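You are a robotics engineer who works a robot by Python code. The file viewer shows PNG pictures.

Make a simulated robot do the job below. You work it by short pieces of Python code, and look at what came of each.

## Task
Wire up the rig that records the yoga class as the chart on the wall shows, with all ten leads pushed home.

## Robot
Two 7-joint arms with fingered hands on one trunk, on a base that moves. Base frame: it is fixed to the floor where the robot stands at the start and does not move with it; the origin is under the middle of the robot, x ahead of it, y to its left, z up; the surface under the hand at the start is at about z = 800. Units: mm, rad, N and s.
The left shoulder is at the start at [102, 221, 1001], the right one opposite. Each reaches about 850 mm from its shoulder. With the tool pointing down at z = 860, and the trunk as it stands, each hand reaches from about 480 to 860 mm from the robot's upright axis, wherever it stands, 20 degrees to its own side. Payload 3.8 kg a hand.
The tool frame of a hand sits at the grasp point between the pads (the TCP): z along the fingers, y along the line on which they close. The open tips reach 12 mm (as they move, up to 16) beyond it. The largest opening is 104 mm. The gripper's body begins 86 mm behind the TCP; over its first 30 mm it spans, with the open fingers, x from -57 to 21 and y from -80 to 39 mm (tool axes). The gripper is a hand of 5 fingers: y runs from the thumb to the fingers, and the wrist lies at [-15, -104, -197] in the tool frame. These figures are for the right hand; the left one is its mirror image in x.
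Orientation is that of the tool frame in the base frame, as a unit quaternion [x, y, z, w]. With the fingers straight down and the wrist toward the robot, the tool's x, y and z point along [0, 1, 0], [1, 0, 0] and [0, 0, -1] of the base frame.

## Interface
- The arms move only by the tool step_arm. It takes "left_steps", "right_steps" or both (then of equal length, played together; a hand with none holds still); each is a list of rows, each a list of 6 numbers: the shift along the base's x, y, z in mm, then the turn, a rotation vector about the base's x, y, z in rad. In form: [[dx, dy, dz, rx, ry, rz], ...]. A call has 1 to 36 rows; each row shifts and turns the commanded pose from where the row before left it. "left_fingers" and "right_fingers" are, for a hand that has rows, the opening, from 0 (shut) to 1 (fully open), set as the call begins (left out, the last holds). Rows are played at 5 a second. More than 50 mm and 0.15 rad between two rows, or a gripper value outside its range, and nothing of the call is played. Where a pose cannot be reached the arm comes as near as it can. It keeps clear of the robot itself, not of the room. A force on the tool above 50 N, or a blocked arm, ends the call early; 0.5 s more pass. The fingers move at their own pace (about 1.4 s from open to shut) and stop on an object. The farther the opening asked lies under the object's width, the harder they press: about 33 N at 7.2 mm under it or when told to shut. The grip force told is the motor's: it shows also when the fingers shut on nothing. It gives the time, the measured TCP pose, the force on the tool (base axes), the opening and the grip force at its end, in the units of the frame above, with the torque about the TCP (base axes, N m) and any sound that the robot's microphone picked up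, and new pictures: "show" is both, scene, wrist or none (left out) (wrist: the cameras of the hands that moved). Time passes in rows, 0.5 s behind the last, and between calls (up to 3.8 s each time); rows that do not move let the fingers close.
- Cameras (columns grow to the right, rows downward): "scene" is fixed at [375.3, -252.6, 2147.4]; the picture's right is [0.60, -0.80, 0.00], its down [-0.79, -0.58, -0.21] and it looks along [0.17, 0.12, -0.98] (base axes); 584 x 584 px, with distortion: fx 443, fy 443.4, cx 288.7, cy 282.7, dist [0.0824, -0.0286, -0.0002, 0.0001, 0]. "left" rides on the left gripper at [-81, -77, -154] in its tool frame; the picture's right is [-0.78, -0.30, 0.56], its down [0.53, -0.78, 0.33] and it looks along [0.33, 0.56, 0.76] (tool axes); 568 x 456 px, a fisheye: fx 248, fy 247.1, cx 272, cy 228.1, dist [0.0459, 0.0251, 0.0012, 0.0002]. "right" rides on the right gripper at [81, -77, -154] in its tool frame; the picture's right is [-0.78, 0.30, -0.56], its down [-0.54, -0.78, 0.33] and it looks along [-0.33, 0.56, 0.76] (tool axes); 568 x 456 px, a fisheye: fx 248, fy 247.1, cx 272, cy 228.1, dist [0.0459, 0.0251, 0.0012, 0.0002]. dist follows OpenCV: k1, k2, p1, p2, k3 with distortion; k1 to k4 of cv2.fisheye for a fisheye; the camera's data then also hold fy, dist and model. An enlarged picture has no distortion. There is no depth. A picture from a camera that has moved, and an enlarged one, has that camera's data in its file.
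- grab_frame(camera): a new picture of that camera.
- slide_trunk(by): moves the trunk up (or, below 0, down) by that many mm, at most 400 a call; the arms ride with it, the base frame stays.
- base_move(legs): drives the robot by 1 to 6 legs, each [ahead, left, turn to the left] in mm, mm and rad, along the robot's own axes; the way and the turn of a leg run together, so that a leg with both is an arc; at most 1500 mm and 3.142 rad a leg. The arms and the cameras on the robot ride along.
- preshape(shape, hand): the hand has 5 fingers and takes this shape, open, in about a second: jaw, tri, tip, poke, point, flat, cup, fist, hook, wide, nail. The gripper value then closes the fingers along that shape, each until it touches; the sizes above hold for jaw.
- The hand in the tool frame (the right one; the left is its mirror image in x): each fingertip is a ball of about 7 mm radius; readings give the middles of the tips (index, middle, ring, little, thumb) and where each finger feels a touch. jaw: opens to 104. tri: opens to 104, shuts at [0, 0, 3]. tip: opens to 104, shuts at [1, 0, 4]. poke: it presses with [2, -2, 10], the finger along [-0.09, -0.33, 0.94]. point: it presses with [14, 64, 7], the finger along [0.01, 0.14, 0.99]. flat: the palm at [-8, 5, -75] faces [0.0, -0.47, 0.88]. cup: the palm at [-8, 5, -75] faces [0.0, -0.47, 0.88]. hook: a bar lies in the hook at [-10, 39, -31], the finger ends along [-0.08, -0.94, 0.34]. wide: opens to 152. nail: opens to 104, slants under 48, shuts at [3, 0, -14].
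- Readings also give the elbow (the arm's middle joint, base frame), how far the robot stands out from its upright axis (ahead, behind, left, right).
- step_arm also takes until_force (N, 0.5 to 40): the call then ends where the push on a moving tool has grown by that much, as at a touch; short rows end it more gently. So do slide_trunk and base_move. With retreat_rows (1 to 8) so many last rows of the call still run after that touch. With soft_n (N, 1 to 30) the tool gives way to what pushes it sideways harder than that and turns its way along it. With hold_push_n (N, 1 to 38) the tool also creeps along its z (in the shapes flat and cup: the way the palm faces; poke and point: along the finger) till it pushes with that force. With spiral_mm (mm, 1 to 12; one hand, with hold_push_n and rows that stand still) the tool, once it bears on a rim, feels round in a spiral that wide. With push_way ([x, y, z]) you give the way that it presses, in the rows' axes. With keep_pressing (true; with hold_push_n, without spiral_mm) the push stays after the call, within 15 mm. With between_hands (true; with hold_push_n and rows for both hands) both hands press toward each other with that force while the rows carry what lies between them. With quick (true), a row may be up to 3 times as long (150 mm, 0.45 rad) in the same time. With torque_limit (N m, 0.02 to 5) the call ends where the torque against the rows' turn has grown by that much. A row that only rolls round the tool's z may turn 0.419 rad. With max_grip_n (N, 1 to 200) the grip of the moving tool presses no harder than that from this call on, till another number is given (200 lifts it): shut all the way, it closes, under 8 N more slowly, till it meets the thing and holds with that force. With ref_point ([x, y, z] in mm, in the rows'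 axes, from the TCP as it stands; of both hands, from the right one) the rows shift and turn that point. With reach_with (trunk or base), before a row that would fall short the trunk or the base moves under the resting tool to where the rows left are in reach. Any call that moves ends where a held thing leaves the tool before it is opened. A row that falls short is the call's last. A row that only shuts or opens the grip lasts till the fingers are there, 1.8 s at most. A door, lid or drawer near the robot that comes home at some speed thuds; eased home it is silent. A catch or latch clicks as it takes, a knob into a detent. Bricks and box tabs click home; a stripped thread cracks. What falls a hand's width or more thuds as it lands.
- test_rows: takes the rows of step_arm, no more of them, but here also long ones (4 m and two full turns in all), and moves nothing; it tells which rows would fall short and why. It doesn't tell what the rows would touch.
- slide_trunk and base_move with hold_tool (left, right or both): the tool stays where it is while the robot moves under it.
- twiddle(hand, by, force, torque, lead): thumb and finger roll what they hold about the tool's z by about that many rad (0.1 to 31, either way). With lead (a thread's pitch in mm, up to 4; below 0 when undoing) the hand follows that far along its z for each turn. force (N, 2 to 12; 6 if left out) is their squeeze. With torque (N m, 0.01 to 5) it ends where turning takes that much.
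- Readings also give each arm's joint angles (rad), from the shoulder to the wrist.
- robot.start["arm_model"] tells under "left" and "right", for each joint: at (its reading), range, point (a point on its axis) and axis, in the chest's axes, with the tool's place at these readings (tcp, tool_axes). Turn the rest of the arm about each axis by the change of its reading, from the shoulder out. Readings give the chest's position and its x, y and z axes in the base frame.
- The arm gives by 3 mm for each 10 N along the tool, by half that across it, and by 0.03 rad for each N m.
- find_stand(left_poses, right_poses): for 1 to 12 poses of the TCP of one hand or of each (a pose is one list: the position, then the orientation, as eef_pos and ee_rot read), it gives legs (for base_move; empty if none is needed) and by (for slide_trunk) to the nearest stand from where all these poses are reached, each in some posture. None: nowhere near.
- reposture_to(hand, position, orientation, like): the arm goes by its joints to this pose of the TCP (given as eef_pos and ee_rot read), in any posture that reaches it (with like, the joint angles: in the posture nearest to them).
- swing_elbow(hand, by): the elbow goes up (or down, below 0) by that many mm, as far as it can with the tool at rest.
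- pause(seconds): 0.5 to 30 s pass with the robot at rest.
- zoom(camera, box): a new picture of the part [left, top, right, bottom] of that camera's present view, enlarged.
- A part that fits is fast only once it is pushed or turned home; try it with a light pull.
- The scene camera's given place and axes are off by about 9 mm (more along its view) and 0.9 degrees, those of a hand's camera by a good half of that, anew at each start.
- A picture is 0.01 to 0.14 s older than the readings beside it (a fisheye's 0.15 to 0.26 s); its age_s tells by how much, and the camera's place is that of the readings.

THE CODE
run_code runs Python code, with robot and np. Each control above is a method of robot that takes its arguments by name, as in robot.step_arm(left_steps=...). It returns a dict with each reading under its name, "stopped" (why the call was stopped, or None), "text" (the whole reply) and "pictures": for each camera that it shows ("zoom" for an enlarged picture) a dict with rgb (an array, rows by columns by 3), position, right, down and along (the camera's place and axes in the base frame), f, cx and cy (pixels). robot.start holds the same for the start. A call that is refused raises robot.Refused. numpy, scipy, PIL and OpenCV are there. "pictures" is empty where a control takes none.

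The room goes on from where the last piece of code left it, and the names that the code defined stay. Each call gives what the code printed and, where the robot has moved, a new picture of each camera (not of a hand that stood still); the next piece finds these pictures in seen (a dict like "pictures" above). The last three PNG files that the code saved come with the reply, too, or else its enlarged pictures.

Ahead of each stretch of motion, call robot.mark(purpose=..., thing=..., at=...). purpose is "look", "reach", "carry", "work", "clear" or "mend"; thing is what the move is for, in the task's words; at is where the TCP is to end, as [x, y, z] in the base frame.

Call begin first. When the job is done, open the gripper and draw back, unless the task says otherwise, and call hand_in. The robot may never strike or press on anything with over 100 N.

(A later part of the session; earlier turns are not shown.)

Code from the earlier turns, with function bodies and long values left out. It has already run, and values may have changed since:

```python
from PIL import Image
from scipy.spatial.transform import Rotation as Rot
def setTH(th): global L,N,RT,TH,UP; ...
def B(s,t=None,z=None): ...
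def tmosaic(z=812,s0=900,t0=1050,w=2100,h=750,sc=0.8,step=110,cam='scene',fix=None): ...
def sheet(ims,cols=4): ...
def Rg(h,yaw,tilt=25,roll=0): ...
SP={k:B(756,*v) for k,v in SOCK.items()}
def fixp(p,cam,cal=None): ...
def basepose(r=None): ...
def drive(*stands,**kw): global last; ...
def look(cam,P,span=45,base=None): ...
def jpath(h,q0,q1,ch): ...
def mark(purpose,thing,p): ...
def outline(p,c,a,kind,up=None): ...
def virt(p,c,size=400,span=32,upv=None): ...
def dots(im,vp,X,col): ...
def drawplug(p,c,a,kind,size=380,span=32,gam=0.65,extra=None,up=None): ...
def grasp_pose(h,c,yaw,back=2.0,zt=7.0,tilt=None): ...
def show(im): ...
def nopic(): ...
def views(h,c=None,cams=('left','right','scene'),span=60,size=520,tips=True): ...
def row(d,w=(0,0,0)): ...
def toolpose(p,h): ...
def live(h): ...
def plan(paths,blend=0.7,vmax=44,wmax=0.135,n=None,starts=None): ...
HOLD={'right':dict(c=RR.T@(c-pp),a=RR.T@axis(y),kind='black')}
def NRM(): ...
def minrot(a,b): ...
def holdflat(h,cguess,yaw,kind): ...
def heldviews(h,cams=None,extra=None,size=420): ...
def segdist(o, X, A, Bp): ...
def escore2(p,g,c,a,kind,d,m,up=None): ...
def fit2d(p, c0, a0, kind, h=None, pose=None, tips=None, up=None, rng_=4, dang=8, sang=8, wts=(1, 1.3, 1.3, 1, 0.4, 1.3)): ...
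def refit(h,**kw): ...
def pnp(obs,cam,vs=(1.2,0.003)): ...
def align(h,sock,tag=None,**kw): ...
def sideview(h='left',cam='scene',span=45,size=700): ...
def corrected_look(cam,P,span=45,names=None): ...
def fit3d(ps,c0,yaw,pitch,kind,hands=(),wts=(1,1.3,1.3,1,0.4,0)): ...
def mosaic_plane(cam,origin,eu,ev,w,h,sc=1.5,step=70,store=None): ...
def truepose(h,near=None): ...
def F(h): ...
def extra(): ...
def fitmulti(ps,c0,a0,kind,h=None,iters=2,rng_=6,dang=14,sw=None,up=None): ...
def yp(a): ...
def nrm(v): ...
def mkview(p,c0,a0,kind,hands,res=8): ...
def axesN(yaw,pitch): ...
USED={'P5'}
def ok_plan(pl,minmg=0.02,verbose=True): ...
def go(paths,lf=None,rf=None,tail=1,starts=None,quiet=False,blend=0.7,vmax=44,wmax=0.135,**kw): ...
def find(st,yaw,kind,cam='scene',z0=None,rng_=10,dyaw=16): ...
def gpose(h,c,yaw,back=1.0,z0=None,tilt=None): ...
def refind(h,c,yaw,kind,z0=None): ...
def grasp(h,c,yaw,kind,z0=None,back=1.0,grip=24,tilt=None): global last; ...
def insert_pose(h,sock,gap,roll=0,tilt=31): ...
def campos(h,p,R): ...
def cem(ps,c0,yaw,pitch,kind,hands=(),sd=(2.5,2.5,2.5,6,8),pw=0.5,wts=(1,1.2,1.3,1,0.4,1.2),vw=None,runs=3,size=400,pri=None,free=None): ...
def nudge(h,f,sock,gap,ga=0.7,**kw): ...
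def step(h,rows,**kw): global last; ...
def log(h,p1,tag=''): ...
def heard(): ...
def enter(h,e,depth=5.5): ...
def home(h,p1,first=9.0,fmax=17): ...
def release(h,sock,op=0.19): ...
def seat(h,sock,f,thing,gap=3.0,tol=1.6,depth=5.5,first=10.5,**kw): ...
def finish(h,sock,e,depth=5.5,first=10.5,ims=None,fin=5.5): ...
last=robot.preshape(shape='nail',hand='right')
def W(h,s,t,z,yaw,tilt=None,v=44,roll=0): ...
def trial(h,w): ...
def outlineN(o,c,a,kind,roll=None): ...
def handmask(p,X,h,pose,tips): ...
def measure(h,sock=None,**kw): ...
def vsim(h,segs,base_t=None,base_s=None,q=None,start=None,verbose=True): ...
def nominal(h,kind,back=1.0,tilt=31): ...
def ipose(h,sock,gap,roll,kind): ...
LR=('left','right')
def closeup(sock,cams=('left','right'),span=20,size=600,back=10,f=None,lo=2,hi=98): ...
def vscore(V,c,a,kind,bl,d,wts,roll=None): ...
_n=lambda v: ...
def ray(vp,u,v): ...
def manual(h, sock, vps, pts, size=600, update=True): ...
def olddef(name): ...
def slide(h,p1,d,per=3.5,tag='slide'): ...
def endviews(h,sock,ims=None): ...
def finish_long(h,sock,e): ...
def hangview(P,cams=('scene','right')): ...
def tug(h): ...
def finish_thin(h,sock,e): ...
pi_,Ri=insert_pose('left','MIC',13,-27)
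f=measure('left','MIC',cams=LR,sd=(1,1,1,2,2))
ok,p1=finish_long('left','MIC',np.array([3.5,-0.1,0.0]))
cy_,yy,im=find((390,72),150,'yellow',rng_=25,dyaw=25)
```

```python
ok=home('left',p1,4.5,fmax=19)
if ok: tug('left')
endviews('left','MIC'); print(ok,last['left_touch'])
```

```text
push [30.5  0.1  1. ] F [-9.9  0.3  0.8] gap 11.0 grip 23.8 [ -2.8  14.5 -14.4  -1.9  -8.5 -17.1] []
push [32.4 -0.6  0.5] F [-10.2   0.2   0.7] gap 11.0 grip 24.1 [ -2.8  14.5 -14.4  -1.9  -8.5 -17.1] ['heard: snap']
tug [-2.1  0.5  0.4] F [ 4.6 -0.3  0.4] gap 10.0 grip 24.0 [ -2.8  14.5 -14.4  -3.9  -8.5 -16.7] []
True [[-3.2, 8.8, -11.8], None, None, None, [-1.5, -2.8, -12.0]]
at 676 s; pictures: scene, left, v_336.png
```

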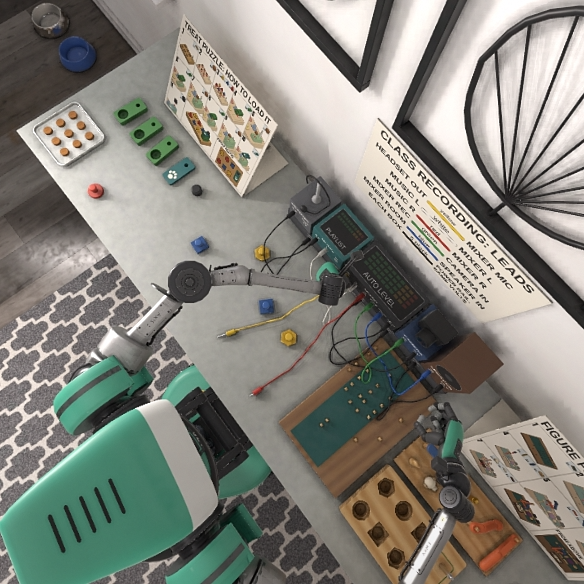

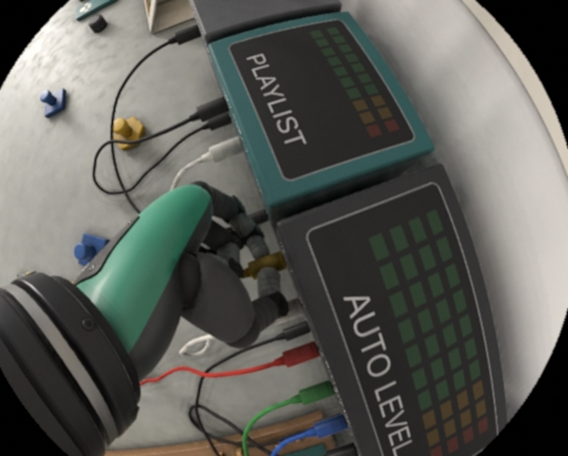

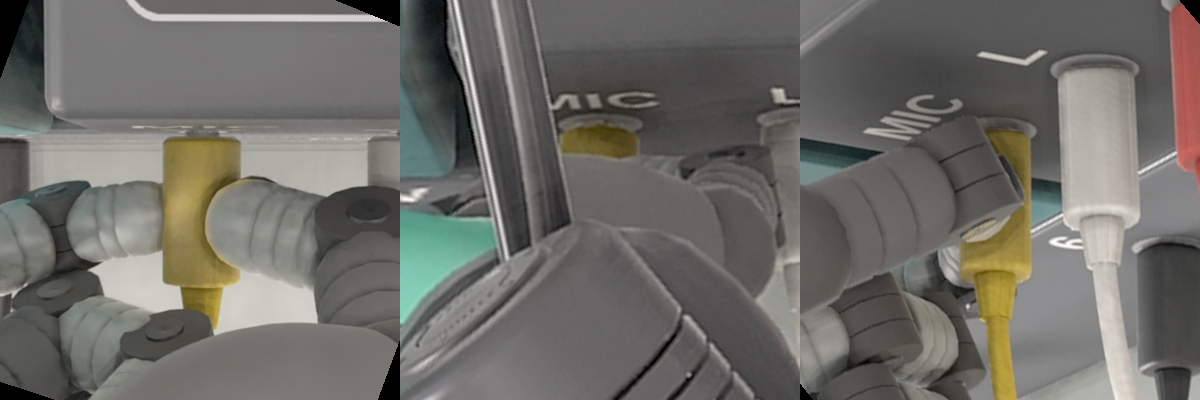

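```python
cy_,yy,im=find((393,67),161,'yellow',rng_=12,dyaw=14); pgy,Rgy=gpose('left',cy_,yy)
cr,yr,im=find((360,-119),177,'red',rng_=15,dyaw=16); pgr,Rgr=gpose('left',cr,yr)
ph1,Rh1=ipose('left','HOUT',13,3,'yellow'); ph2,Rh2=ipose('left','HOUT',-35,3,'yellow')
pm1,Rm1=ipose('left','MR',13,13,'red'); pm2,Rm2=ipose('left','MR',-20,13,'red')
(s0,t0),_=basepose()
for bt in(-55,):
    d=B(72-s0,bt-t0,0); st=(B(630,0,975)+d,Rg('left',15,31,-14))
    segs=[('ypick',[W('left',520,120,950,90,31,roll=-8),W('left',425,80,900,145),(pgy,Rgy)]),
     ('ycarry',[(pgy+UP*70+N*12,Rgy),W('left',455,100,990,115,36,roll=-10),W('left',545,130,1045,55,40,roll=-10),W('left',625,165,1000,12,36),(ph1,Rh1),(ph2,Rh2)]),
     ('rpick',[W('left',630,160,965,25),W('left',510,110,950,95,31,roll=-8),W('left',410,-20,920,160),(pgr+UP*40,Rgr),(pgr,Rgr)]),
     ('rcarry',[(pgr+UP*70+N*12,Rgr),W('left',435,-40,980,135,36,roll=-10),W('left',530,30,1040,65,40,roll=-12),W('left',625,35,1010,12,36),(pm1,Rm1),(pm2,Rm2)])]
    vsim('left',segs,bt,72,start=st)
    allw=[W('left',630,0,975,15,31,roll=-14)]+[(w[0]-d,)+tuple(w[1:]) for _,ws in segs[:2] for w in ws]; trial('left',allw)
    allw=[W('left',700,100,950,0)]+[(w[0]-d,)+tuple(w[1:]) for _,ws in segs[2:] for w in ws]; trial('left',allw)
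```

```text
scene yellow [401.3  64.5 806.6] 162.0 score 42.2
scene red [ 360.  -119.3  806.6] 175.7 score 32.4
ypick    23 left sim err 0.0 margin,row,joint (0.06, 11, 6) q [ 1.52  0.83 -1.79  1.75 -0.94  1.3   2.14] elbow [ 341.  366. 1070.]
          sh-wrist 445..501
ycarry   29 left sim err 4.1 margin,row,joint (0.0, 10, 6) q [ 1.87  0.38 -2.03  1.23 -2.12  1.51 -0.46] elbow [ 409.  256. 1148.]
          sh-wrist 420..540
rpick    28 left sim err 0.0 margin,row,joint (0.02, 11, 6) q [ 1.59  0.45 -1.91  1.8  -0.95  0.8   2.6 ] elbow [ 400.  273. 1074.]
          sh-wrist 423..540
rcarry   31 left sim err 10.5 margin,row,joint (0.0, 12, 6) q [ 1.75 -0.15 -2.06  0.72 -2.1   1.66 -0.54] elbow [ 415.  101. 1112.]
          sh-wrist 426..602
left sim err 4.1 margin,row,joint (0.0, 33, 6) q [ 1.87  0.38 -2.04  1.23 -2.12  1.5  -0.46] elbow [ 403.  187. 1148.]
    52 every row is in reach | left fingertips at the last pose, as now bent (base frame): [[754.0, -78.0, 903.0], [718.0, -87.0, 936.0], [
left sim err 10.4 margin,row,joint (0.0, 41, 6) q [ 1.75 -0.15 -2.06  0.72 -2.1   1.66 -0.54] elbow [ 408.   32. 1113.]
    59 every row is in reach | left fingertips at the last pose, as now bent (base frame): [[719.0, -217.0, 905.0], [682.0, -231.0, 934.0],
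at 676 s; pictures: scene, 3591_zoom.png, 3593_zoom.png
```

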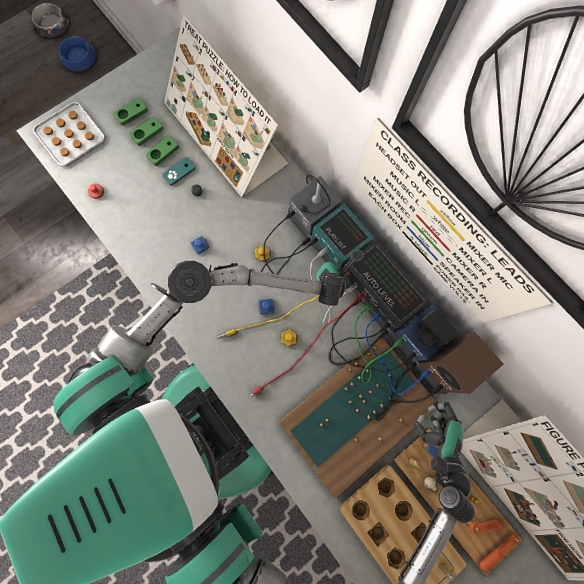

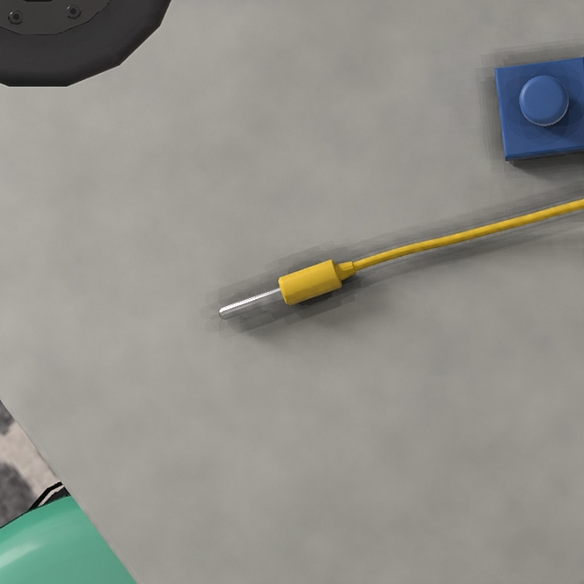

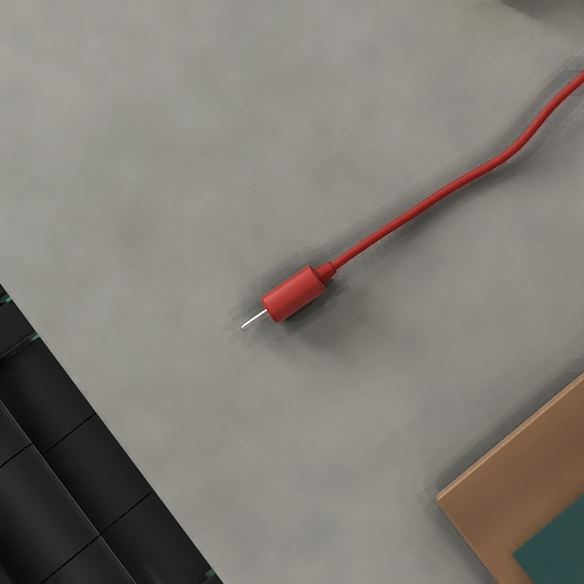

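```python
p0,R0=live('left'); mark('clear','yellow lead at MIXER MIC',p0+UP*42-N*30)
ret=release('left','MIC',0.2)
mark('reach','yellow lead, free plug',pgy)
go({'left':ret+[W('left',630,10,975,15,31,roll=-14),W('left',520,55,950,90,31,roll=-8),W('left',425,30,900,150)],'right':[W('right',655,-330,978,90,42,5)]},tail=0)
drive((72,-80))
go({'left':[(pgy+UP*50,Rgy,40),(pgy+UP*18,Rgy,20)]},lf=0.23,tail=2)
c,y,im=refind('left',cy_,yy,'yellow'); show(im)
```

```text
released [ 0.3 -0.1  0.1] 19.9 []
left sim err 0.0 margin,row,joint (0.05, 17, 6) q [ 1.77  0.8  -1.8   1.68 -0.78  1.61  2.03] elbow [ 346.  289. 1125.]
right sim err 0.0 margin,row,joint (0.05, 0, 7) q [ 1.19  1.17 -0.94  1.74 -1.5   0.81 -2.48] elbow [ 251. -602. 1068.]
left T [424.   31.1 898.6] yaw 150.1 pitch -0.2 F [ 0.7 -0.3 -0.4] gap 20.9 grip 0.0 q [ 2.01  0.73 -2.11  1.68 -0.62  1.5   1.91]
right T [ 656.7 -331.5  977.9] yaw 90.0 pitch 10.7 F [-0.4 -0.3 -0.1] gap 16.3 grip 0.0 q [ 1.97  1.22 -1.87  1.74 -1.18  0.58 -2.57]
  t 682.5 stopped: None | left joints allow a turn about the tool's z of: [5.061, -1.047] | right joints allow a turn about the tool's z of: [2.443, -0.175]
base [ 75.3 -77. ] -0.03
left T [433.2  72.4 900.2] yaw 149.7 pitch 0.1 F [ 0.2 -1.   0.3] gap 20.9 grip 0.0 q [ 2.01  0.73 -2.11  1.68 -0.61  1.5   1.91]
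right T [ 659.5 -290.8  978. ] yaw 89.6 pitch 11.0 F [ 0.8 -0.2  0.1] gap 16.3 grip 0.1 q [ 1.96  1.22 -1.87  1.74 -1.18  0.57 -2.57]
  t 684.1 stopped: None | 
left sim err 0.0 margin,row,joint (0.46, 1, 6) q [ 1.52  0.92 -1.73  1.79 -0.94  1.37  2.14] elbow [ 325.  359. 1074.]
left T [399.5  67.1 816.6] yaw 161.6 pitch -0.1 F [-0.4  0.1  0. ] gap 24.9 grip 0.0 q [ 1.88  0.83 -2.18  1.79 -0.69  1.22  1.97]
  t 685.9 stopped: None | left_mean force: [0.08, -0.11, -0.34] | right_mean force: [0.39, 0.1, 0.22] | left joints allow a turn about the tool's z of: [5.236, -0.873]
left sees [403.3  64.6 806.6] (161.2, -0.1) moved [ 2.   0.1 -0. ] [53.8, 53.8] roll -18
at 686 s; pictures: scene, right, left, v_337.png
```

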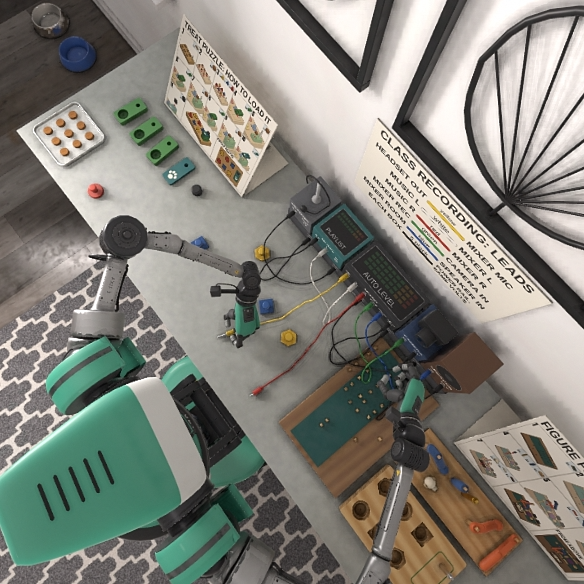

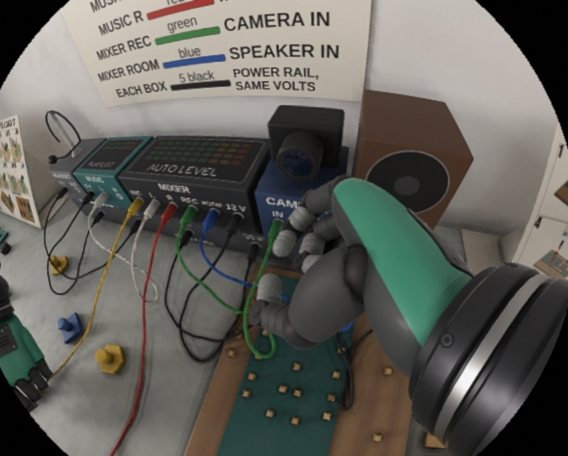

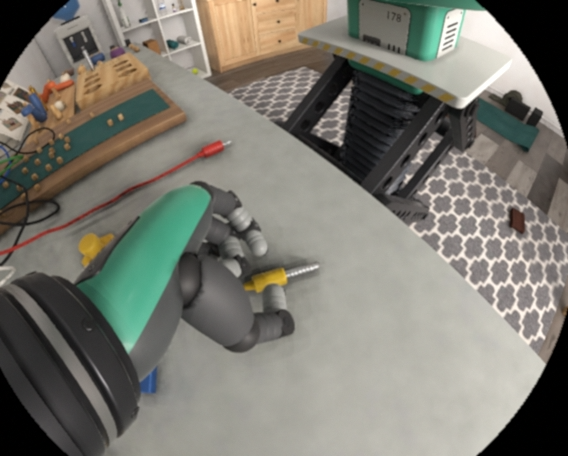

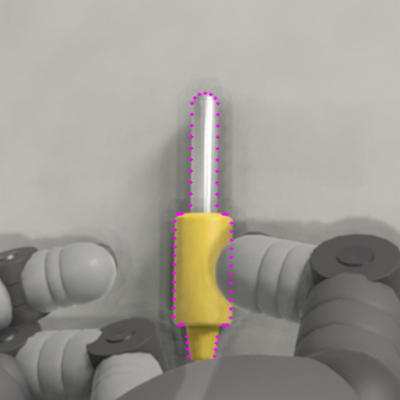

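```python
grasp('left',c,y,'yellow')
pi_,Ri=insert_pose('left','HOUT',12,5)
p0,R0=live('left')
w=[(p0+UP*16+N*3,R0,9),(p0+UP*75+N*15-L*4,R0,30),W('left',462,75,990,118,36,roll=-10),W('left',548,120,1045,55,40,roll=-10),W('left',625,165,1000,12,36),(pi_-N*35+UP*35,Ri,36),(pi_+UP*1,Ri,14)]
mark('carry','yellow lead to HEADSET OUT',pi_)
go({'left':w},tail=2)
f=measure('left','HOUT',sd=(1.3,1.3,1.6,3,6))
show(sheet(f['ims'],3))
```

```text
touch [ 1.2  0.6 -0.6] [-0.2 -0.1  0.2] [None, [12.0, 2.3, -23.7], None, None, [2.1, -23.3, -6.6]] []
touch [ 1.   0.8 -0.7] [0.1 0.1 3. ] [None, [11.6, 2.0, -23.8], None, None, [1.4, -22.5, -7.1]] []
shut [ 0.1  2.1 -0.7] [-0.2 -0.1  1.4] gap 7.2 grip 10.7 [ -4.3  10.5 -13.4  -2.9 -13.9 -15.2] [[-4.4, 4.8, -12.8], None, None, None, [-3.2, -7.9, -14.5]] []
left sim err 5.3 margin,row,joint (0.0, 12, 6) q [ 1.93  0.56 -2.05  1.53 -2.18  1.6  -0.38] elbow [ 390.  277. 1155.]
left T [715.4 175.3 889.2] yaw 0.2 pitch -1.7 F [-0.7 -0.6 -0.8] gap 5.9 grip 10.9 q [ 2.06  0.5  -2.23  1.54 -2.06  1.49 -0.31]
  t 697.8 stopped: None | left_mean force: [-0.37, -0.2, -0.15] | left_touch: [[-4.1, 5.8, -12.9], -, -, -, [-3.0, -7.9, -13.5]] | right_mean force: [-0.21, -0.12, 0.32] | left joints allow a turn about the tool's z of: [1.222, -3.665]
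left rings [1, None, 2] scores [98.8, 98.7, 97.2] change [ 1.8 -0.2 -1.3] yaw,pitch (-5.1, 9.3) was (0.1, 0.3) in hand [-3.1 -1.5 -9.8] [-0.94 -0.08  0.33]
   socket - tip (s,t,z) [10.81  2.1  -7.25]
at 698 s; pictures: scene, left, v_341.png
```

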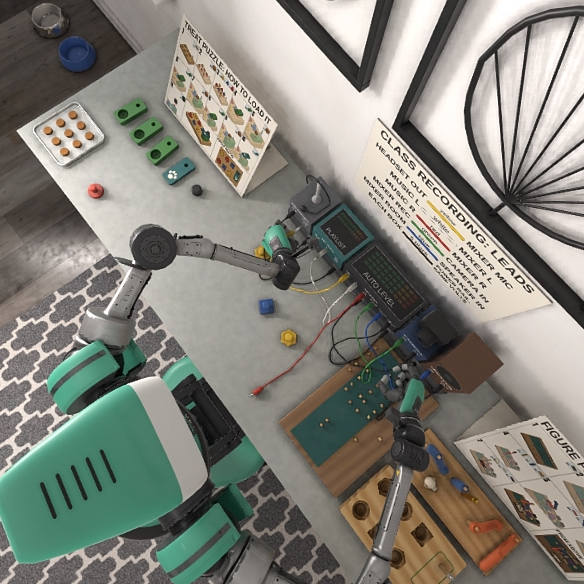

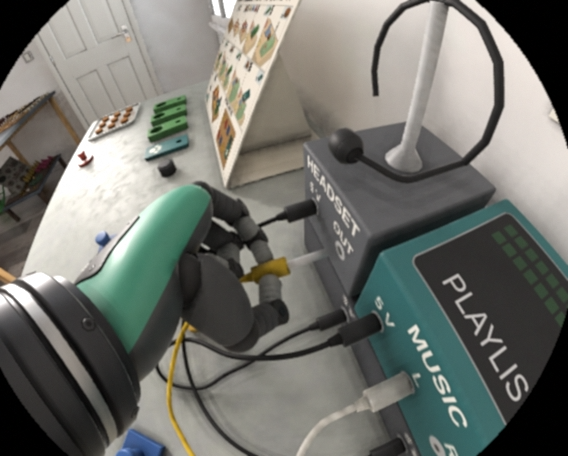

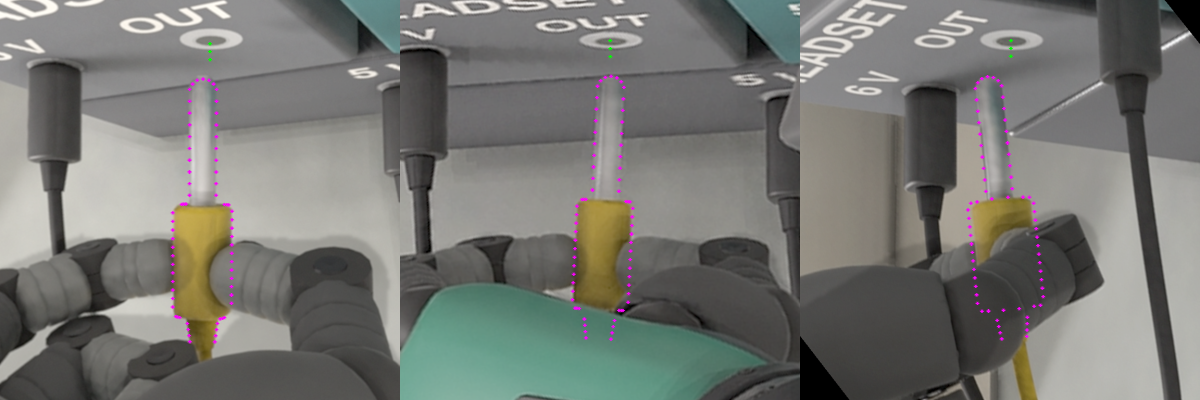

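```python
mark('work','yellow lead into HEADSET OUT',f['tp']+N*(f['e'][0]+30))
nudge('left',f,'HOUT',3.5,0.8)
f=measure('left','HOUT',sd=(1,1,1,2,2))
vps=closeup('HOUT',cams=('left','scene','right'),back=14,span=24,size=480); print(last['left_touch'])
```

```text
left T [719.4 173.6 888.6] yaw 4.4 pitch -9.2 F [-0.5 -0.1 -0.1] gap 5.9 grip 10.7 q [ 2.01  0.42 -2.19  1.35 -1.92  1.56 -0.46]
  t 699.1 stopped: None | left_mean force: [0.06, -0.05, 0.0] | left_touch: [[-4.1, 5.4, -13.2], -, -, -, [-2.7, -7.1, -15.0]] | right_mean force: [0.04, 0.44, 0.14] | left joints allow a turn about the tool's z of: [2.094, -3.84]
left rings [0, None, 2] scores [91.4, 90.6, 90.5] change [0.7 0.6 1.3] yaw,pitch (-1.4, 2.2) was (-1.1, 1.8) in hand [ -3.8  -1.9 -10.4] [-0.94 -0.08  0.33]
   socket - tip (s,t,z) [ 3.26  0.75 -0.1 ]
[[-4.1, 5.4, -13.2], None, None, None, [-2.7, -7.1, -15.0]]
at 699 s; pictures: scene, left, v_347.png
```

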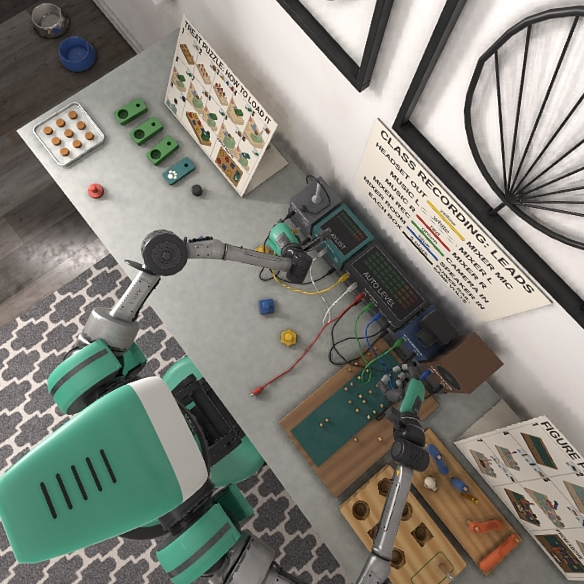

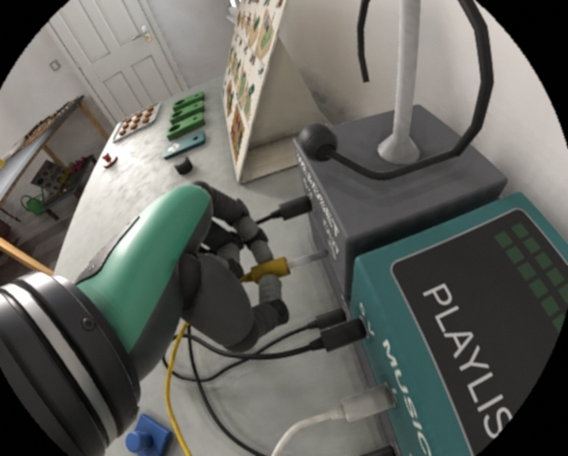

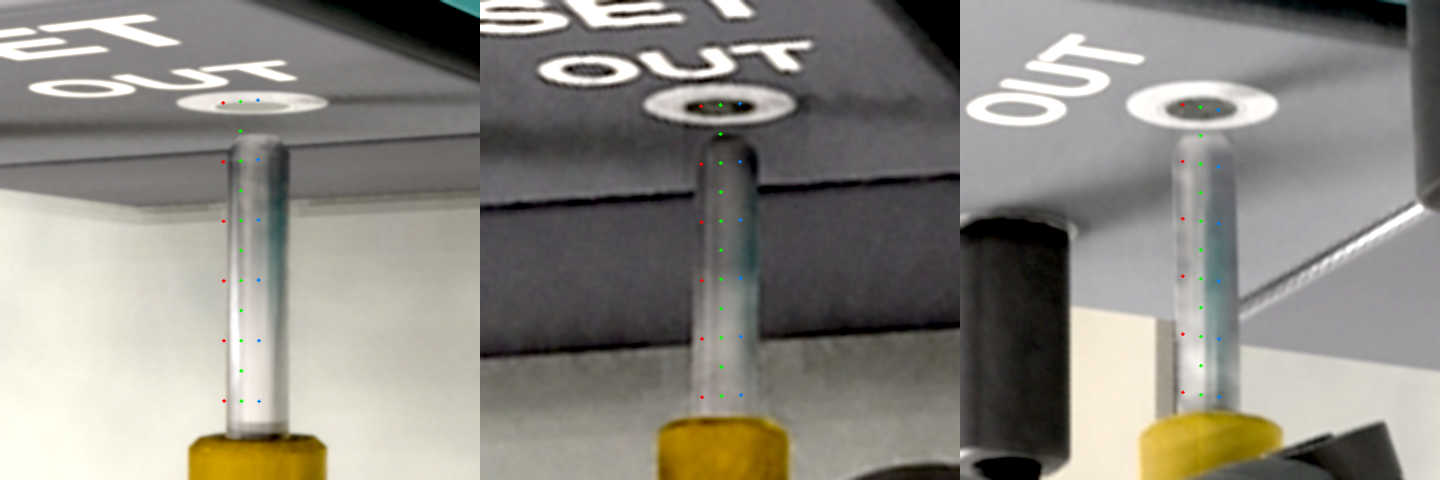

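```python
assert 'every row' in robot.test_rows(left_steps=[row(NRM()*23)]*2)['text']
p1=enter('left',np.array([3.2,0.6,0.0]),7.0); ok=False
good=lambda fx: -F('left')[0]<fx and np.linalg.norm(F('left')[1:])<4.5
if good(4.5):
    slide('left',p1,19,4.0)
    if good(15):
        ok=home('left',p1,7.0,fmax=18)
        if ok: ok=tug('left')>1
endviews('left','HOUT'); print(ok,last['left_touch'])
```

```text
enter 10.2 [10.  -0.6 -0.5] F [-0.2 -0.1 -0.1] gap 5.9 grip 10.2 [ -4.    9.1 -13.3  -1.9 -12.7 -15.4] []
slide 19.0 [25.4  1.5 -0.3] F [-9.3 -2.3  0.8] gap 6.2 grip 24.5 [ -4.5   8.6 -13.4   0.2 -12.2 -16.5] []
push [33.2 -0.6  0.8] F [-9.9 -1.7 -1. ] gap 6.2 grip 24.0 [ -4.5   8.6 -13.4   0.2 -12.2 -16.5] []
push [35.  -0.  -0.4] F [-11.   -2.6  -0.5] gap 6.2 grip 24.6 [ -4.5   8.6 -13.4   0.2 -12.2 -16.5] []
push [37.8 -0.7 -0.1] F [-11.5  -2.    1.1] gap 6.5 grip 24.3 [ -4.5   8.6 -13.4  -1.  -12.3 -16.2] ['heard: snap']
tug [-2.8  0.6 -1.4] F [ 3.1 -1.9  0.5] gap 6.2 grip 23.9 [ -4.5   8.6 -13.4  -3.6 -12.4 -15.3] []
True [[-3.7, 4.5, -12.3], None, None, None, [-3.2, -8.7, -14.2]]
at 706 s; pictures: scene, left, v_348.png
```

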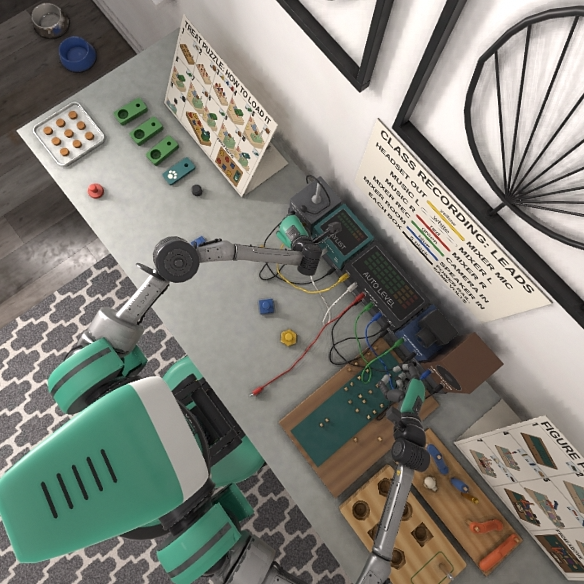

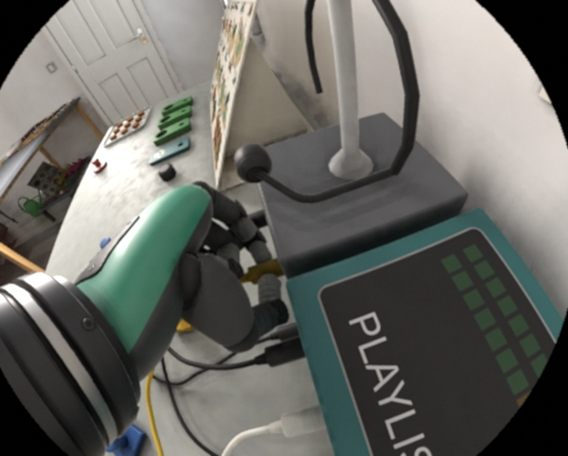

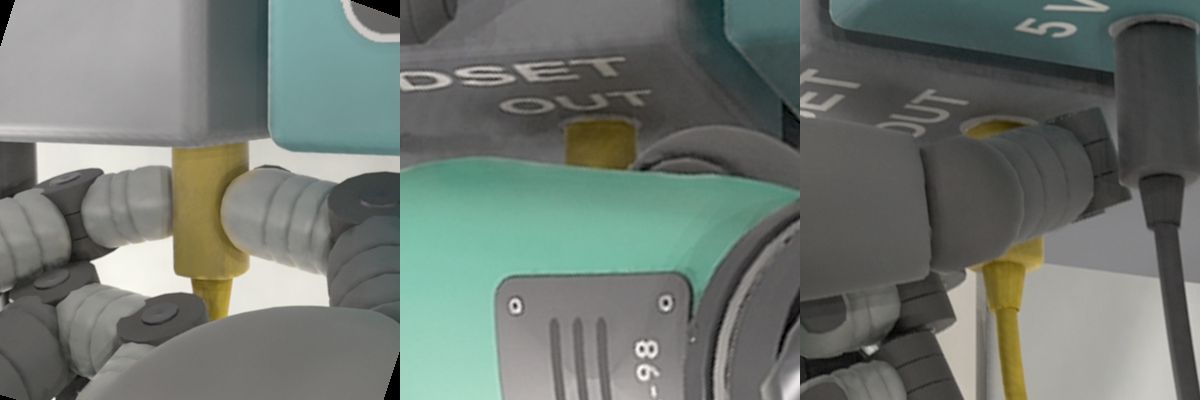

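```python
p0,R0=live('left'); mark('clear','yellow lead at HEADSET OUT',p0+UP*42-N*40)
ret=release('left','HOUT',0.16)
ret=[(ret[0][0]-N*3,)+ret[0][1:],(ret[1][0]-N*12,)+ret[1][1:]]
mark('reach','red lead, free plug',pgr)
go({'left':ret+[W('left',630,160,970,25),W('left',510,95,950,95,31,roll=-8),W('left',410,-30,920,160)]},tail=0)
go({'left':[(pgr+UP*50,Rgr,40),(pgr+UP*18,Rgr,20)]},lf=0.23,tail=2)
c,y,im=refind('left',cr,yr,'red'); show(im)
```

```text
released [ 0.6 -0.8  0.8] 17.6 []
left sim err 0.0 margin,row,joint (0.01, 12, 6) q [ 1.82  0.68 -1.76  1.78 -0.72  1.36  2.34] elbow [ 378.  303. 1129.]
left T [410.6 -28.5 920.7] yaw 159.6 pitch 0.3 F [ 0.1 -0.2 -0.4] gap 17.2 grip 0.0 q [ 2.08  0.58 -2.1   1.76 -0.47  1.24  2.14]
  t 712.5 stopped: None | left joints allow a turn about the tool's z of: [5.411, -0.873]
left sim err 0.0 margin,row,joint (0.41, 6, 7) q [ 1.67  0.54 -1.93  1.89 -0.91  0.81  2.59] elbow [ 395.  272. 1091.]
left T [ 356.5 -120.5  812.3] yaw 175.5 pitch -0.3 F [ 0.3  0.9 -0.2] gap 22.9 grip 0.0 q [ 1.91  0.42 -2.2   1.88 -0.54  0.67  2.34]
  t 714.6 stopped: None | left_mean force: [0.05, 0.33, 0.17] | right_mean force: [-0.2, -0.08, 0.18] | left joints allow a turn about the tool's z of: [5.76, -1.047]
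left sees [ 363.3 -117.7  806.6] (175.2, -0.0) moved [ 3.3  1.5 -0. ] [43.6, 43.6] roll -18
at 715 s; pictures: scene, left, v_349.png
```

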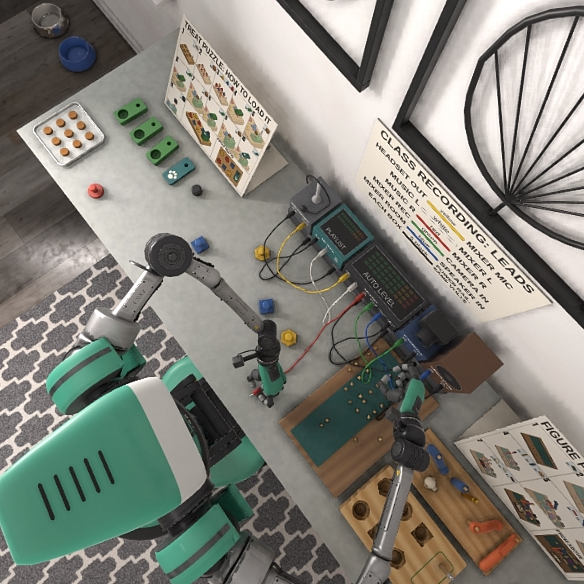

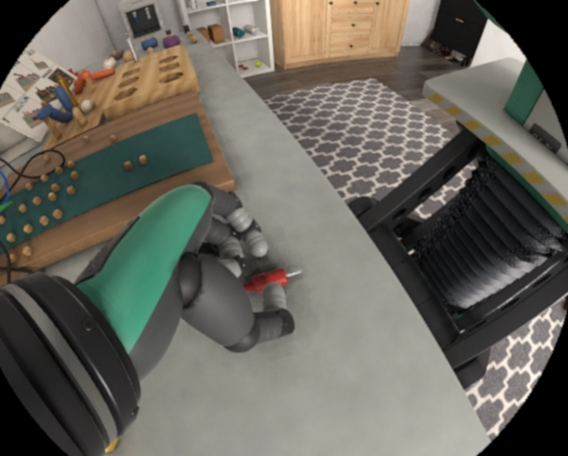

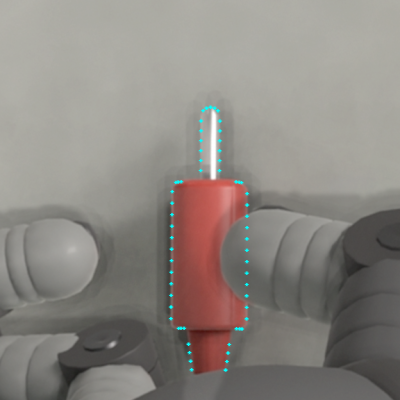

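```python
grasp('left',c,y,'red',back=1.5)
pi_,Ri=insert_pose('left','MR',14,13)
p0,R0=live('left')
w=[(p0+UP*16+N*3,R0,9),(p0+UP*85+N*22,R0,30),W('left',430,-85,985,145,36,roll=-8),W('left',475,-10,1025,100,38,roll=-14),W('left',550,30,1045,50,40,roll=-10),W('left',630,35,1010,10,36,roll=4),(pi_-N*35+UP*35,Ri,36),(pi_+UP*1,Ri,14)]
mark('carry','red lead to MUSIC R',pi_)
go({'left':w,'right':[W('right',660,-385,972,90,42,5)]},tail=2)
f=measure('left','MR',sd=(1.3,1.3,1.6,3,6))
show(sheet(f['ims'],3))
```

```text
touch [ 0.1 -0.7 -0.1] [0.  0.2 0.4] [None, None, None, None, [1.3, -22.0, -6.7]] []
touch [-0.3 -0.4  0. ] [-0.5  0.5  2.9] [None, [12.0, 1.3, -23.7], None, None, [1.8, -21.7, -8.0]] []
shut [-0.8 -0.5 -1.1] [ 0.1 -0.3  1.8] gap 9.7 grip 15.3 [ -2.9   9.8 -14.1  -3.3 -12.2 -16.1] [[-3.4, 5.8, -12.8], None, None, None, [-2.4, -6.7, -15.5]] []
left sim err 7.5 margin,row,joint (0.0, 15, 6) q [ 1.87  0.04 -2.1   1.12 -2.04  1.72 -0.36] elbow [ 425.  130. 1144.]
right sim err 0.0 margin,row,joint (0.19, 36, 7) q [ 0.99  1.23 -0.68  1.56 -1.29  0.94 -2.81] elbow [ 232. -566. 1059.]
left T [727.8  33.  888.1] yaw 0.5 pitch -2.4 F [ 0.2  0.3 -0.2] gap 6.9 grip 10.9 q [ 1.89  0.02 -2.15  1.11 -1.99  1.69 -0.36]
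right T [ 659.5 -385.1  972.1] yaw 90.2 pitch 11.1 F [ 0.4  0.5 -0.1] gap 16.3 grip 0.0 q [ 1.93  1.32 -1.84  1.55 -0.89  0.72 -2.98]
  t 727.5 stopped: None | left_mean force: [-0.05, -0.03, 0.15] | left_touch: [[-3.2, 5.0, -12.8], -, -, -, [-2.5, -7.2, -15.3]] | right_mean force: [-0.02, -0.29, -0.18] | left joints allow a turn about the tool's z of: [2.443, -3.665] | right joints allow a turn about the tool's z of: [2.269, 0.0]
left rings [1, None, 1] scores [82.8, 82.8, 83.2] change [ 1.1 -0.6  0. ] yaw,pitch (-1.4, 8.6) was (0.1, -0.3) in hand [ -4.7  -1.7 -10.9] [-0.94  0.01  0.34]
   socket - tip (s,t,z) [12.82  1.68 -3.59]
at 728 s; pictures: scene, right, left, v_353.png
```

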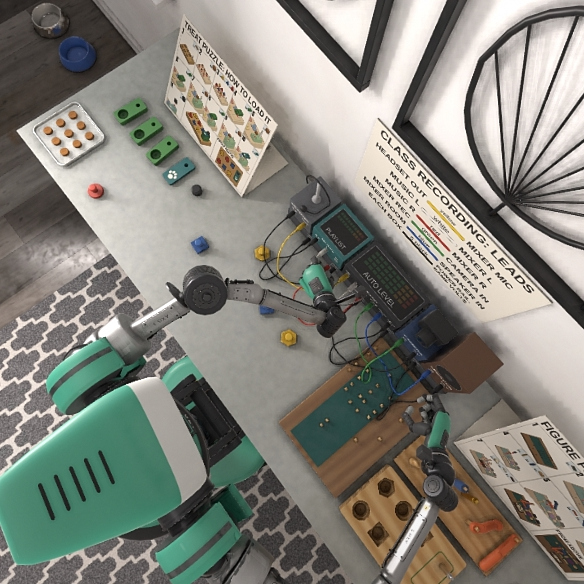

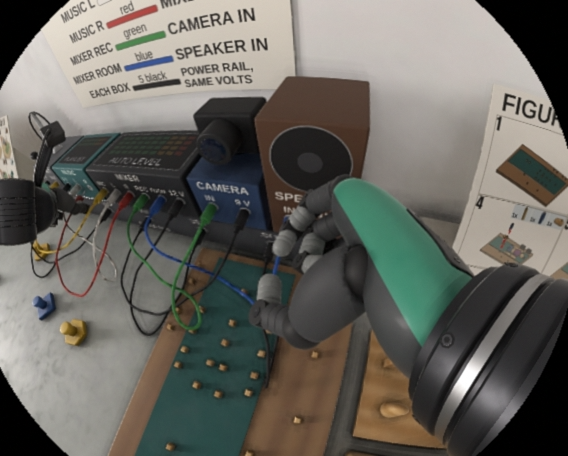

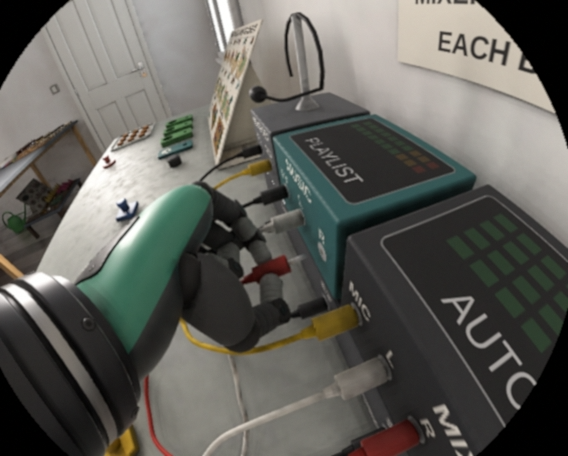

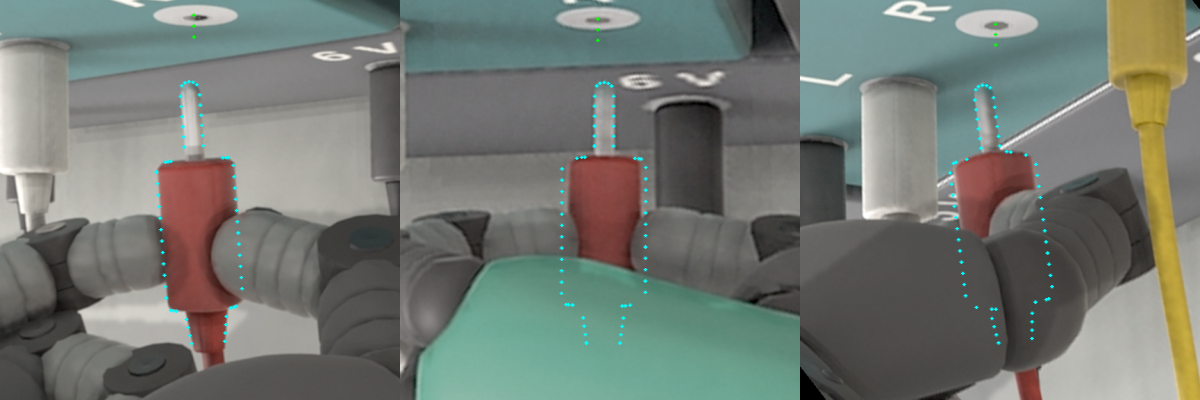

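```python
rv=Rot.from_matrix(minrot(f['a'],NRM())).as_rotvec()*0.72; Rr=Rot.from_rotvec(rv).as_matrix()
pe=SP['MR']+NRM()*22+Rr@(f['tp']-f['tip'])
vsim('left',[('push',[(pe,Rr@f['tR'],5)])]); trial('left',[(pe,Rr@f['tR'],5)])
mark('work','red lead into MUSIC R',f['tp']+N*(f['e'][0]+14))
nudge('left',f,'MR',3.3,0.72)
f=measure('left','MR',sd=(1,1,1,2,2))
vps=closeup('MR',cams=('left','scene','right'),back=10,span=18,size=480); print(last['left_touch'])
```

```text
push     10 left sim err 0.0 margin,row,joint (0.29, 3, 6) q [ 1.75 -0.09 -2.    0.71 -2.1   1.7  -0.67] elbow [ 421.   90. 1111.]
          sh-wrist 557..602
left sim err 0.0 margin,row,joint (0.29, 4, 6) q [ 1.75 -0.09 -2.    0.71 -2.1   1.7  -0.67] elbow [ 421.   90. 1111.]
    10 every row is in reach | left fingertips at the last pose, as now bent (base frame): [[746.0, -157.0, 905.0], [714.0, -169.0, 939.0],
left T [737.   33.9 888.8] yaw 1.4 pitch -8.3 F [ 0.4 -0.6 -0.5] gap 6.9 grip 10.7 q [ 1.86 -0.03 -2.13  0.95 -1.94  1.7  -0.52]
  t 728.8 stopped: None | left_mean force: [0.38, -0.24, -0.07] | left_touch: [[-3.3, 4.4, -12.8], -, -, -, [-2.8, -9.1, -15.1]] | right_mean force: [-0.18, -0.26, 0.01] | left joints allow a turn about the tool's z of: [2.269, -0.524]
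left rings [0, None, 1] scores [70.4, 71.1, 71.2] change [ 1.1  0.7 -0.1] yaw,pitch (-0.5, 2.6) was (-0.4, 2.5) in hand [ -4.7  -1.5 -10.3] [-0.94  0.01  0.34]
   socket - tip (s,t,z) [ 3.39 -0.8  -0.97]
[[-3.3, 4.4, -12.8], None, None, None, [-2.8, -9.1, -15.1]]
at 729 s; pictures: scene, left, v_359.png
```

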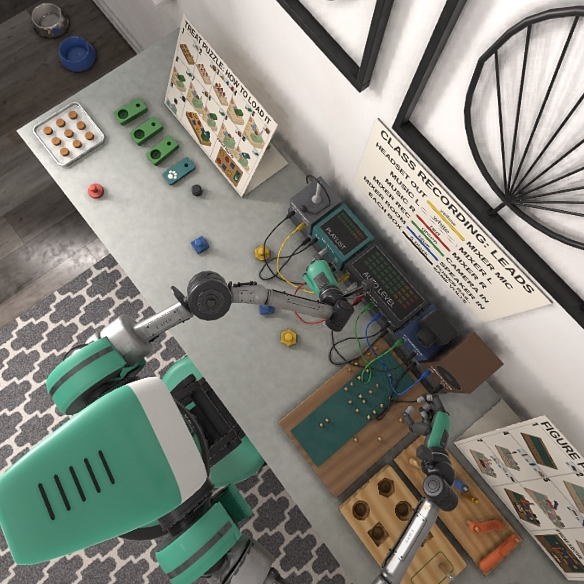

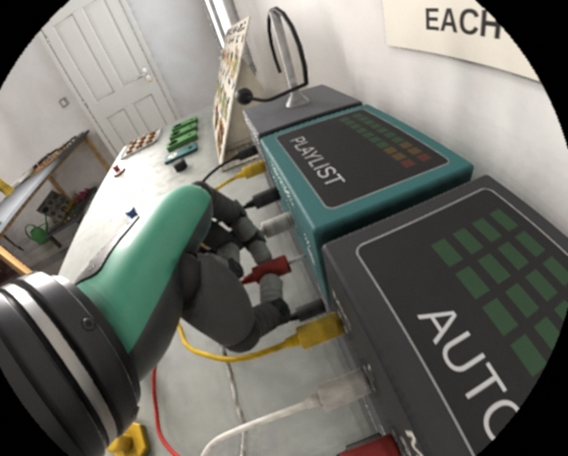

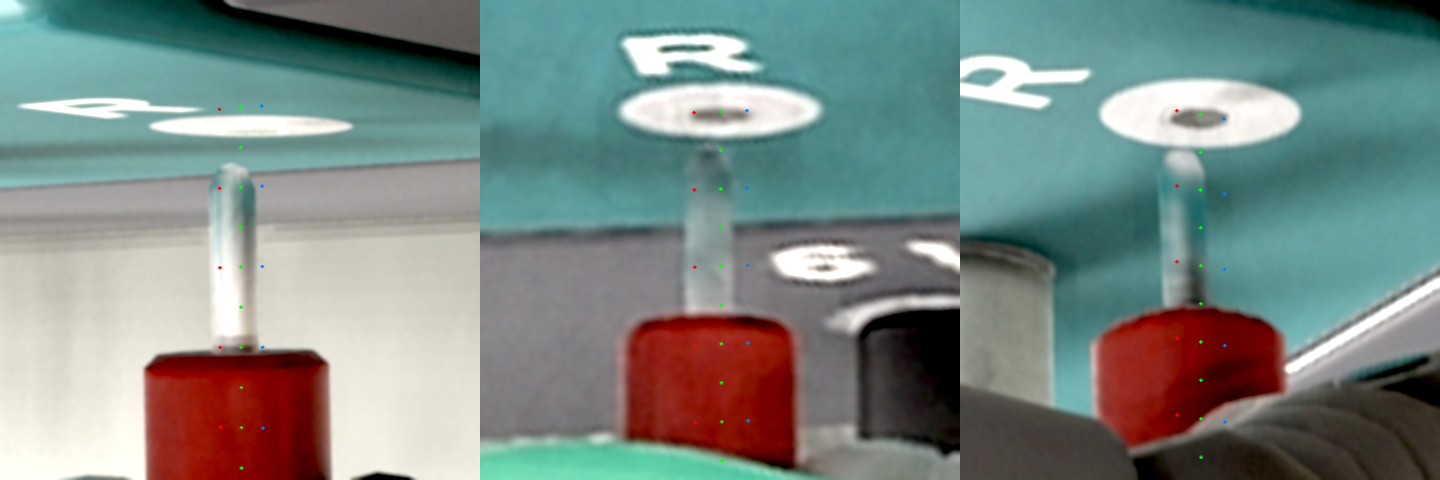

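```python
ok,p1=finish_thin('left','MR',np.array([2.9,-0.8,-0.9]))
```

```text
enter 8.4 [ 7.5 -2.8 -0.3] F [-2.2  0.8  0.1] gap 6.8 grip 23.8 [ -2.6   9.5 -14.   -2.9 -12.8 -16.3] []
slide 6.0 [12.4 -0.8 -0.2] F [-6.   1.1 -0.4] gap 6.7 grip 24.4 [ -2.6   9.5 -14.   -1.9 -12.1 -16. ] []
push [18.2 -0.8 -0.3] F [-11.5   3.   -0.7] gap 6.7 grip 24.1 [ -2.6   9.5 -14.   -1.9 -12.1 -16. ] ['heard: snap']
tug [-1.7 -1.  -0.2] F [ 6.6 -0.1  0.9] gap 6.6 grip 24.0 [ -3.7   8.6 -14.5  -4.1 -11.9 -15.7] []
SEATED [[-3.9, 5.0, -12.0], None, None, None, [-3.9, -8.4, -13.3]]
at 734 s; pictures: scene, left, v_360.png
```

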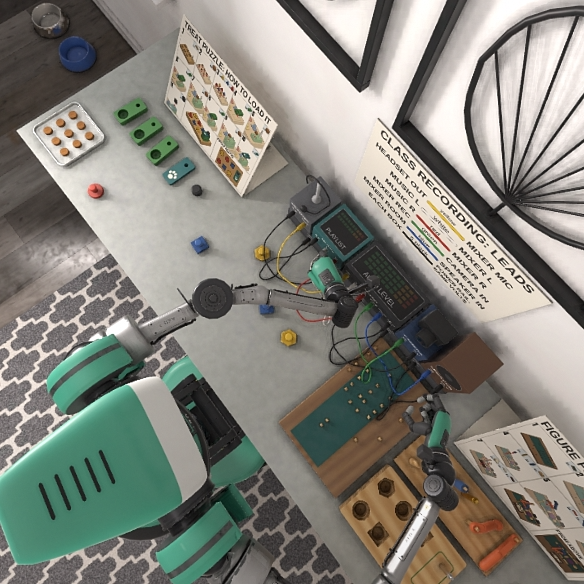

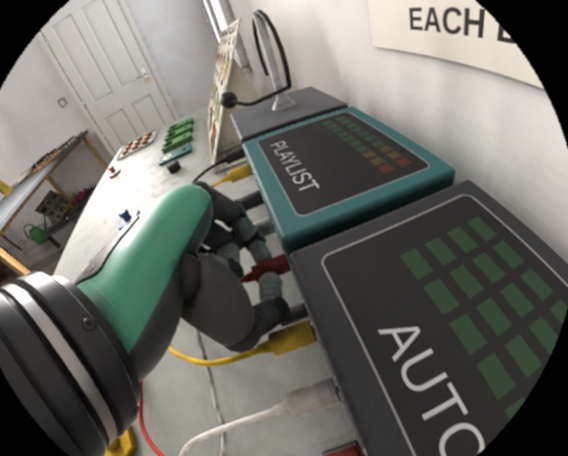

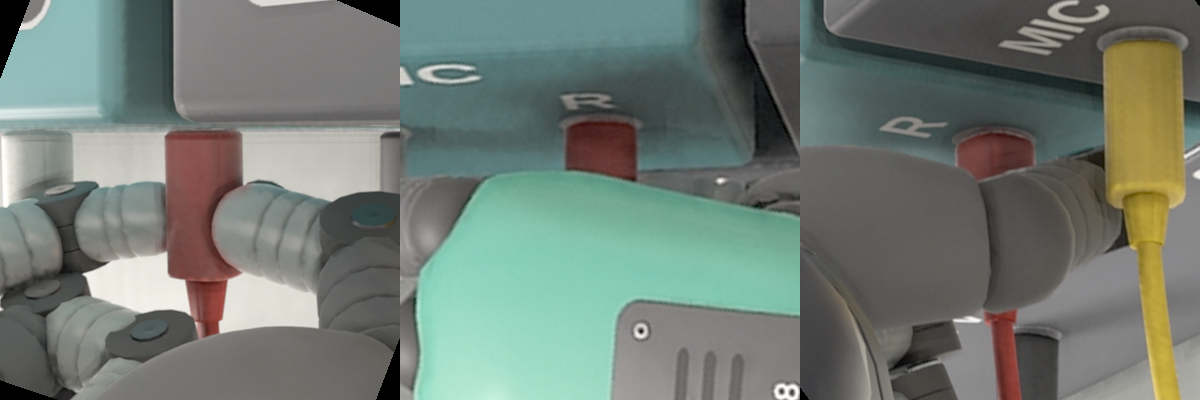

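```python
endL=W('left',545,130,1010,-80,42)
mark('clear','red lead at MUSIC R',endL[0])
ret=release('left','MR',0.16)
p0,R0=live('left'); u=(ret[0][0]+N*3-p0)/20; u=(u+UP)/np.linalg.norm(u+UP)
go({'left':[(p0+u*22-N*3,R0,11),(p0+u*55-N*35,R0,25),(p0+u*85-N*75,Rg('left',-12,30,6),35)]},tail=0)
go({'left':[endL],'right':[W('right',545,-300,1010,80,42)]},lf=1.0,rf=1.0,tail=4)
m=tmosaic(860,840,330,860,420,1.8,fix=lambda p:fixp(p,'scene')); show(m); print(sorted(USED),len(USED))
```

```text
released [0.2 0.9 2. ] 17.7 []
left sim err 0.0 margin,row,joint (0.19, 5, 6) q [ 2.12  0.32 -2.02  1.65 -2.    1.69 -0.35] elbow [ 401.  210. 1217.]
left T [679.9  23.3 971.7] yaw -11.8 pitch -1.2 F [ 0.6  0.3 -0.6] gap 17.1 grip 0.0 q [ 2.    0.36 -1.87  1.64 -2.13  1.79 -0.41]
  t 737.4 stopped: None | left joints allow a turn about the tool's z of: [2.269, -4.014]
left sim err 0.0 margin,row,joint (0.16, 9, 4) q [ 1.54  1.63 -1.28  2.31 -1.67  0.7  -1.95] elbow [ 145.  437. 1125.]
right sim err 0.0 margin,row,joint (0.07, 0, 7) q [ 1.24  1.68 -1.    2.29 -1.59  0.66 -2.04] elbow [ 134. -591. 1136.]
left T [ 545.   128.9 1010.1] yaw -80.4 pitch 11.0 F [-0.5 -0.3  0.5] gap 95.6 grip 0.0 q [ 2.12  1.62 -1.88  2.31 -1.7   0.71 -1.96]
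right T [ 545.7 -299.3 1009.3] yaw 80.0 pitch 11.2 F [-0.3 -0.2 -1.5] gap 97.3 grip 0.0 q [ 2.    1.65 -1.77  2.28 -1.64  0.7  -2.04]
  t 740.8 stopped: None | left_mean force: [-0.11, -0.13, 0.1] | right_mean force: [0.18, 0.03, -0.45] | left joints allow a turn about the tool's z of: [0.524, -5.585] | right joints allow a turn about the tool's z of: [5.585, -0.349]
['C9', 'CIN', 'H6', 'HOUT', 'M5', 'MIC', 'ML', 'MR', 'P12', 'P15', 'P5', 'P6', 'P9', 'REC', 'ROOM', 'S15', 'SIN', 'X12', 'XL', 'XR'] 20
at 747 s; pictures: scene, right, left, v_361.png
```

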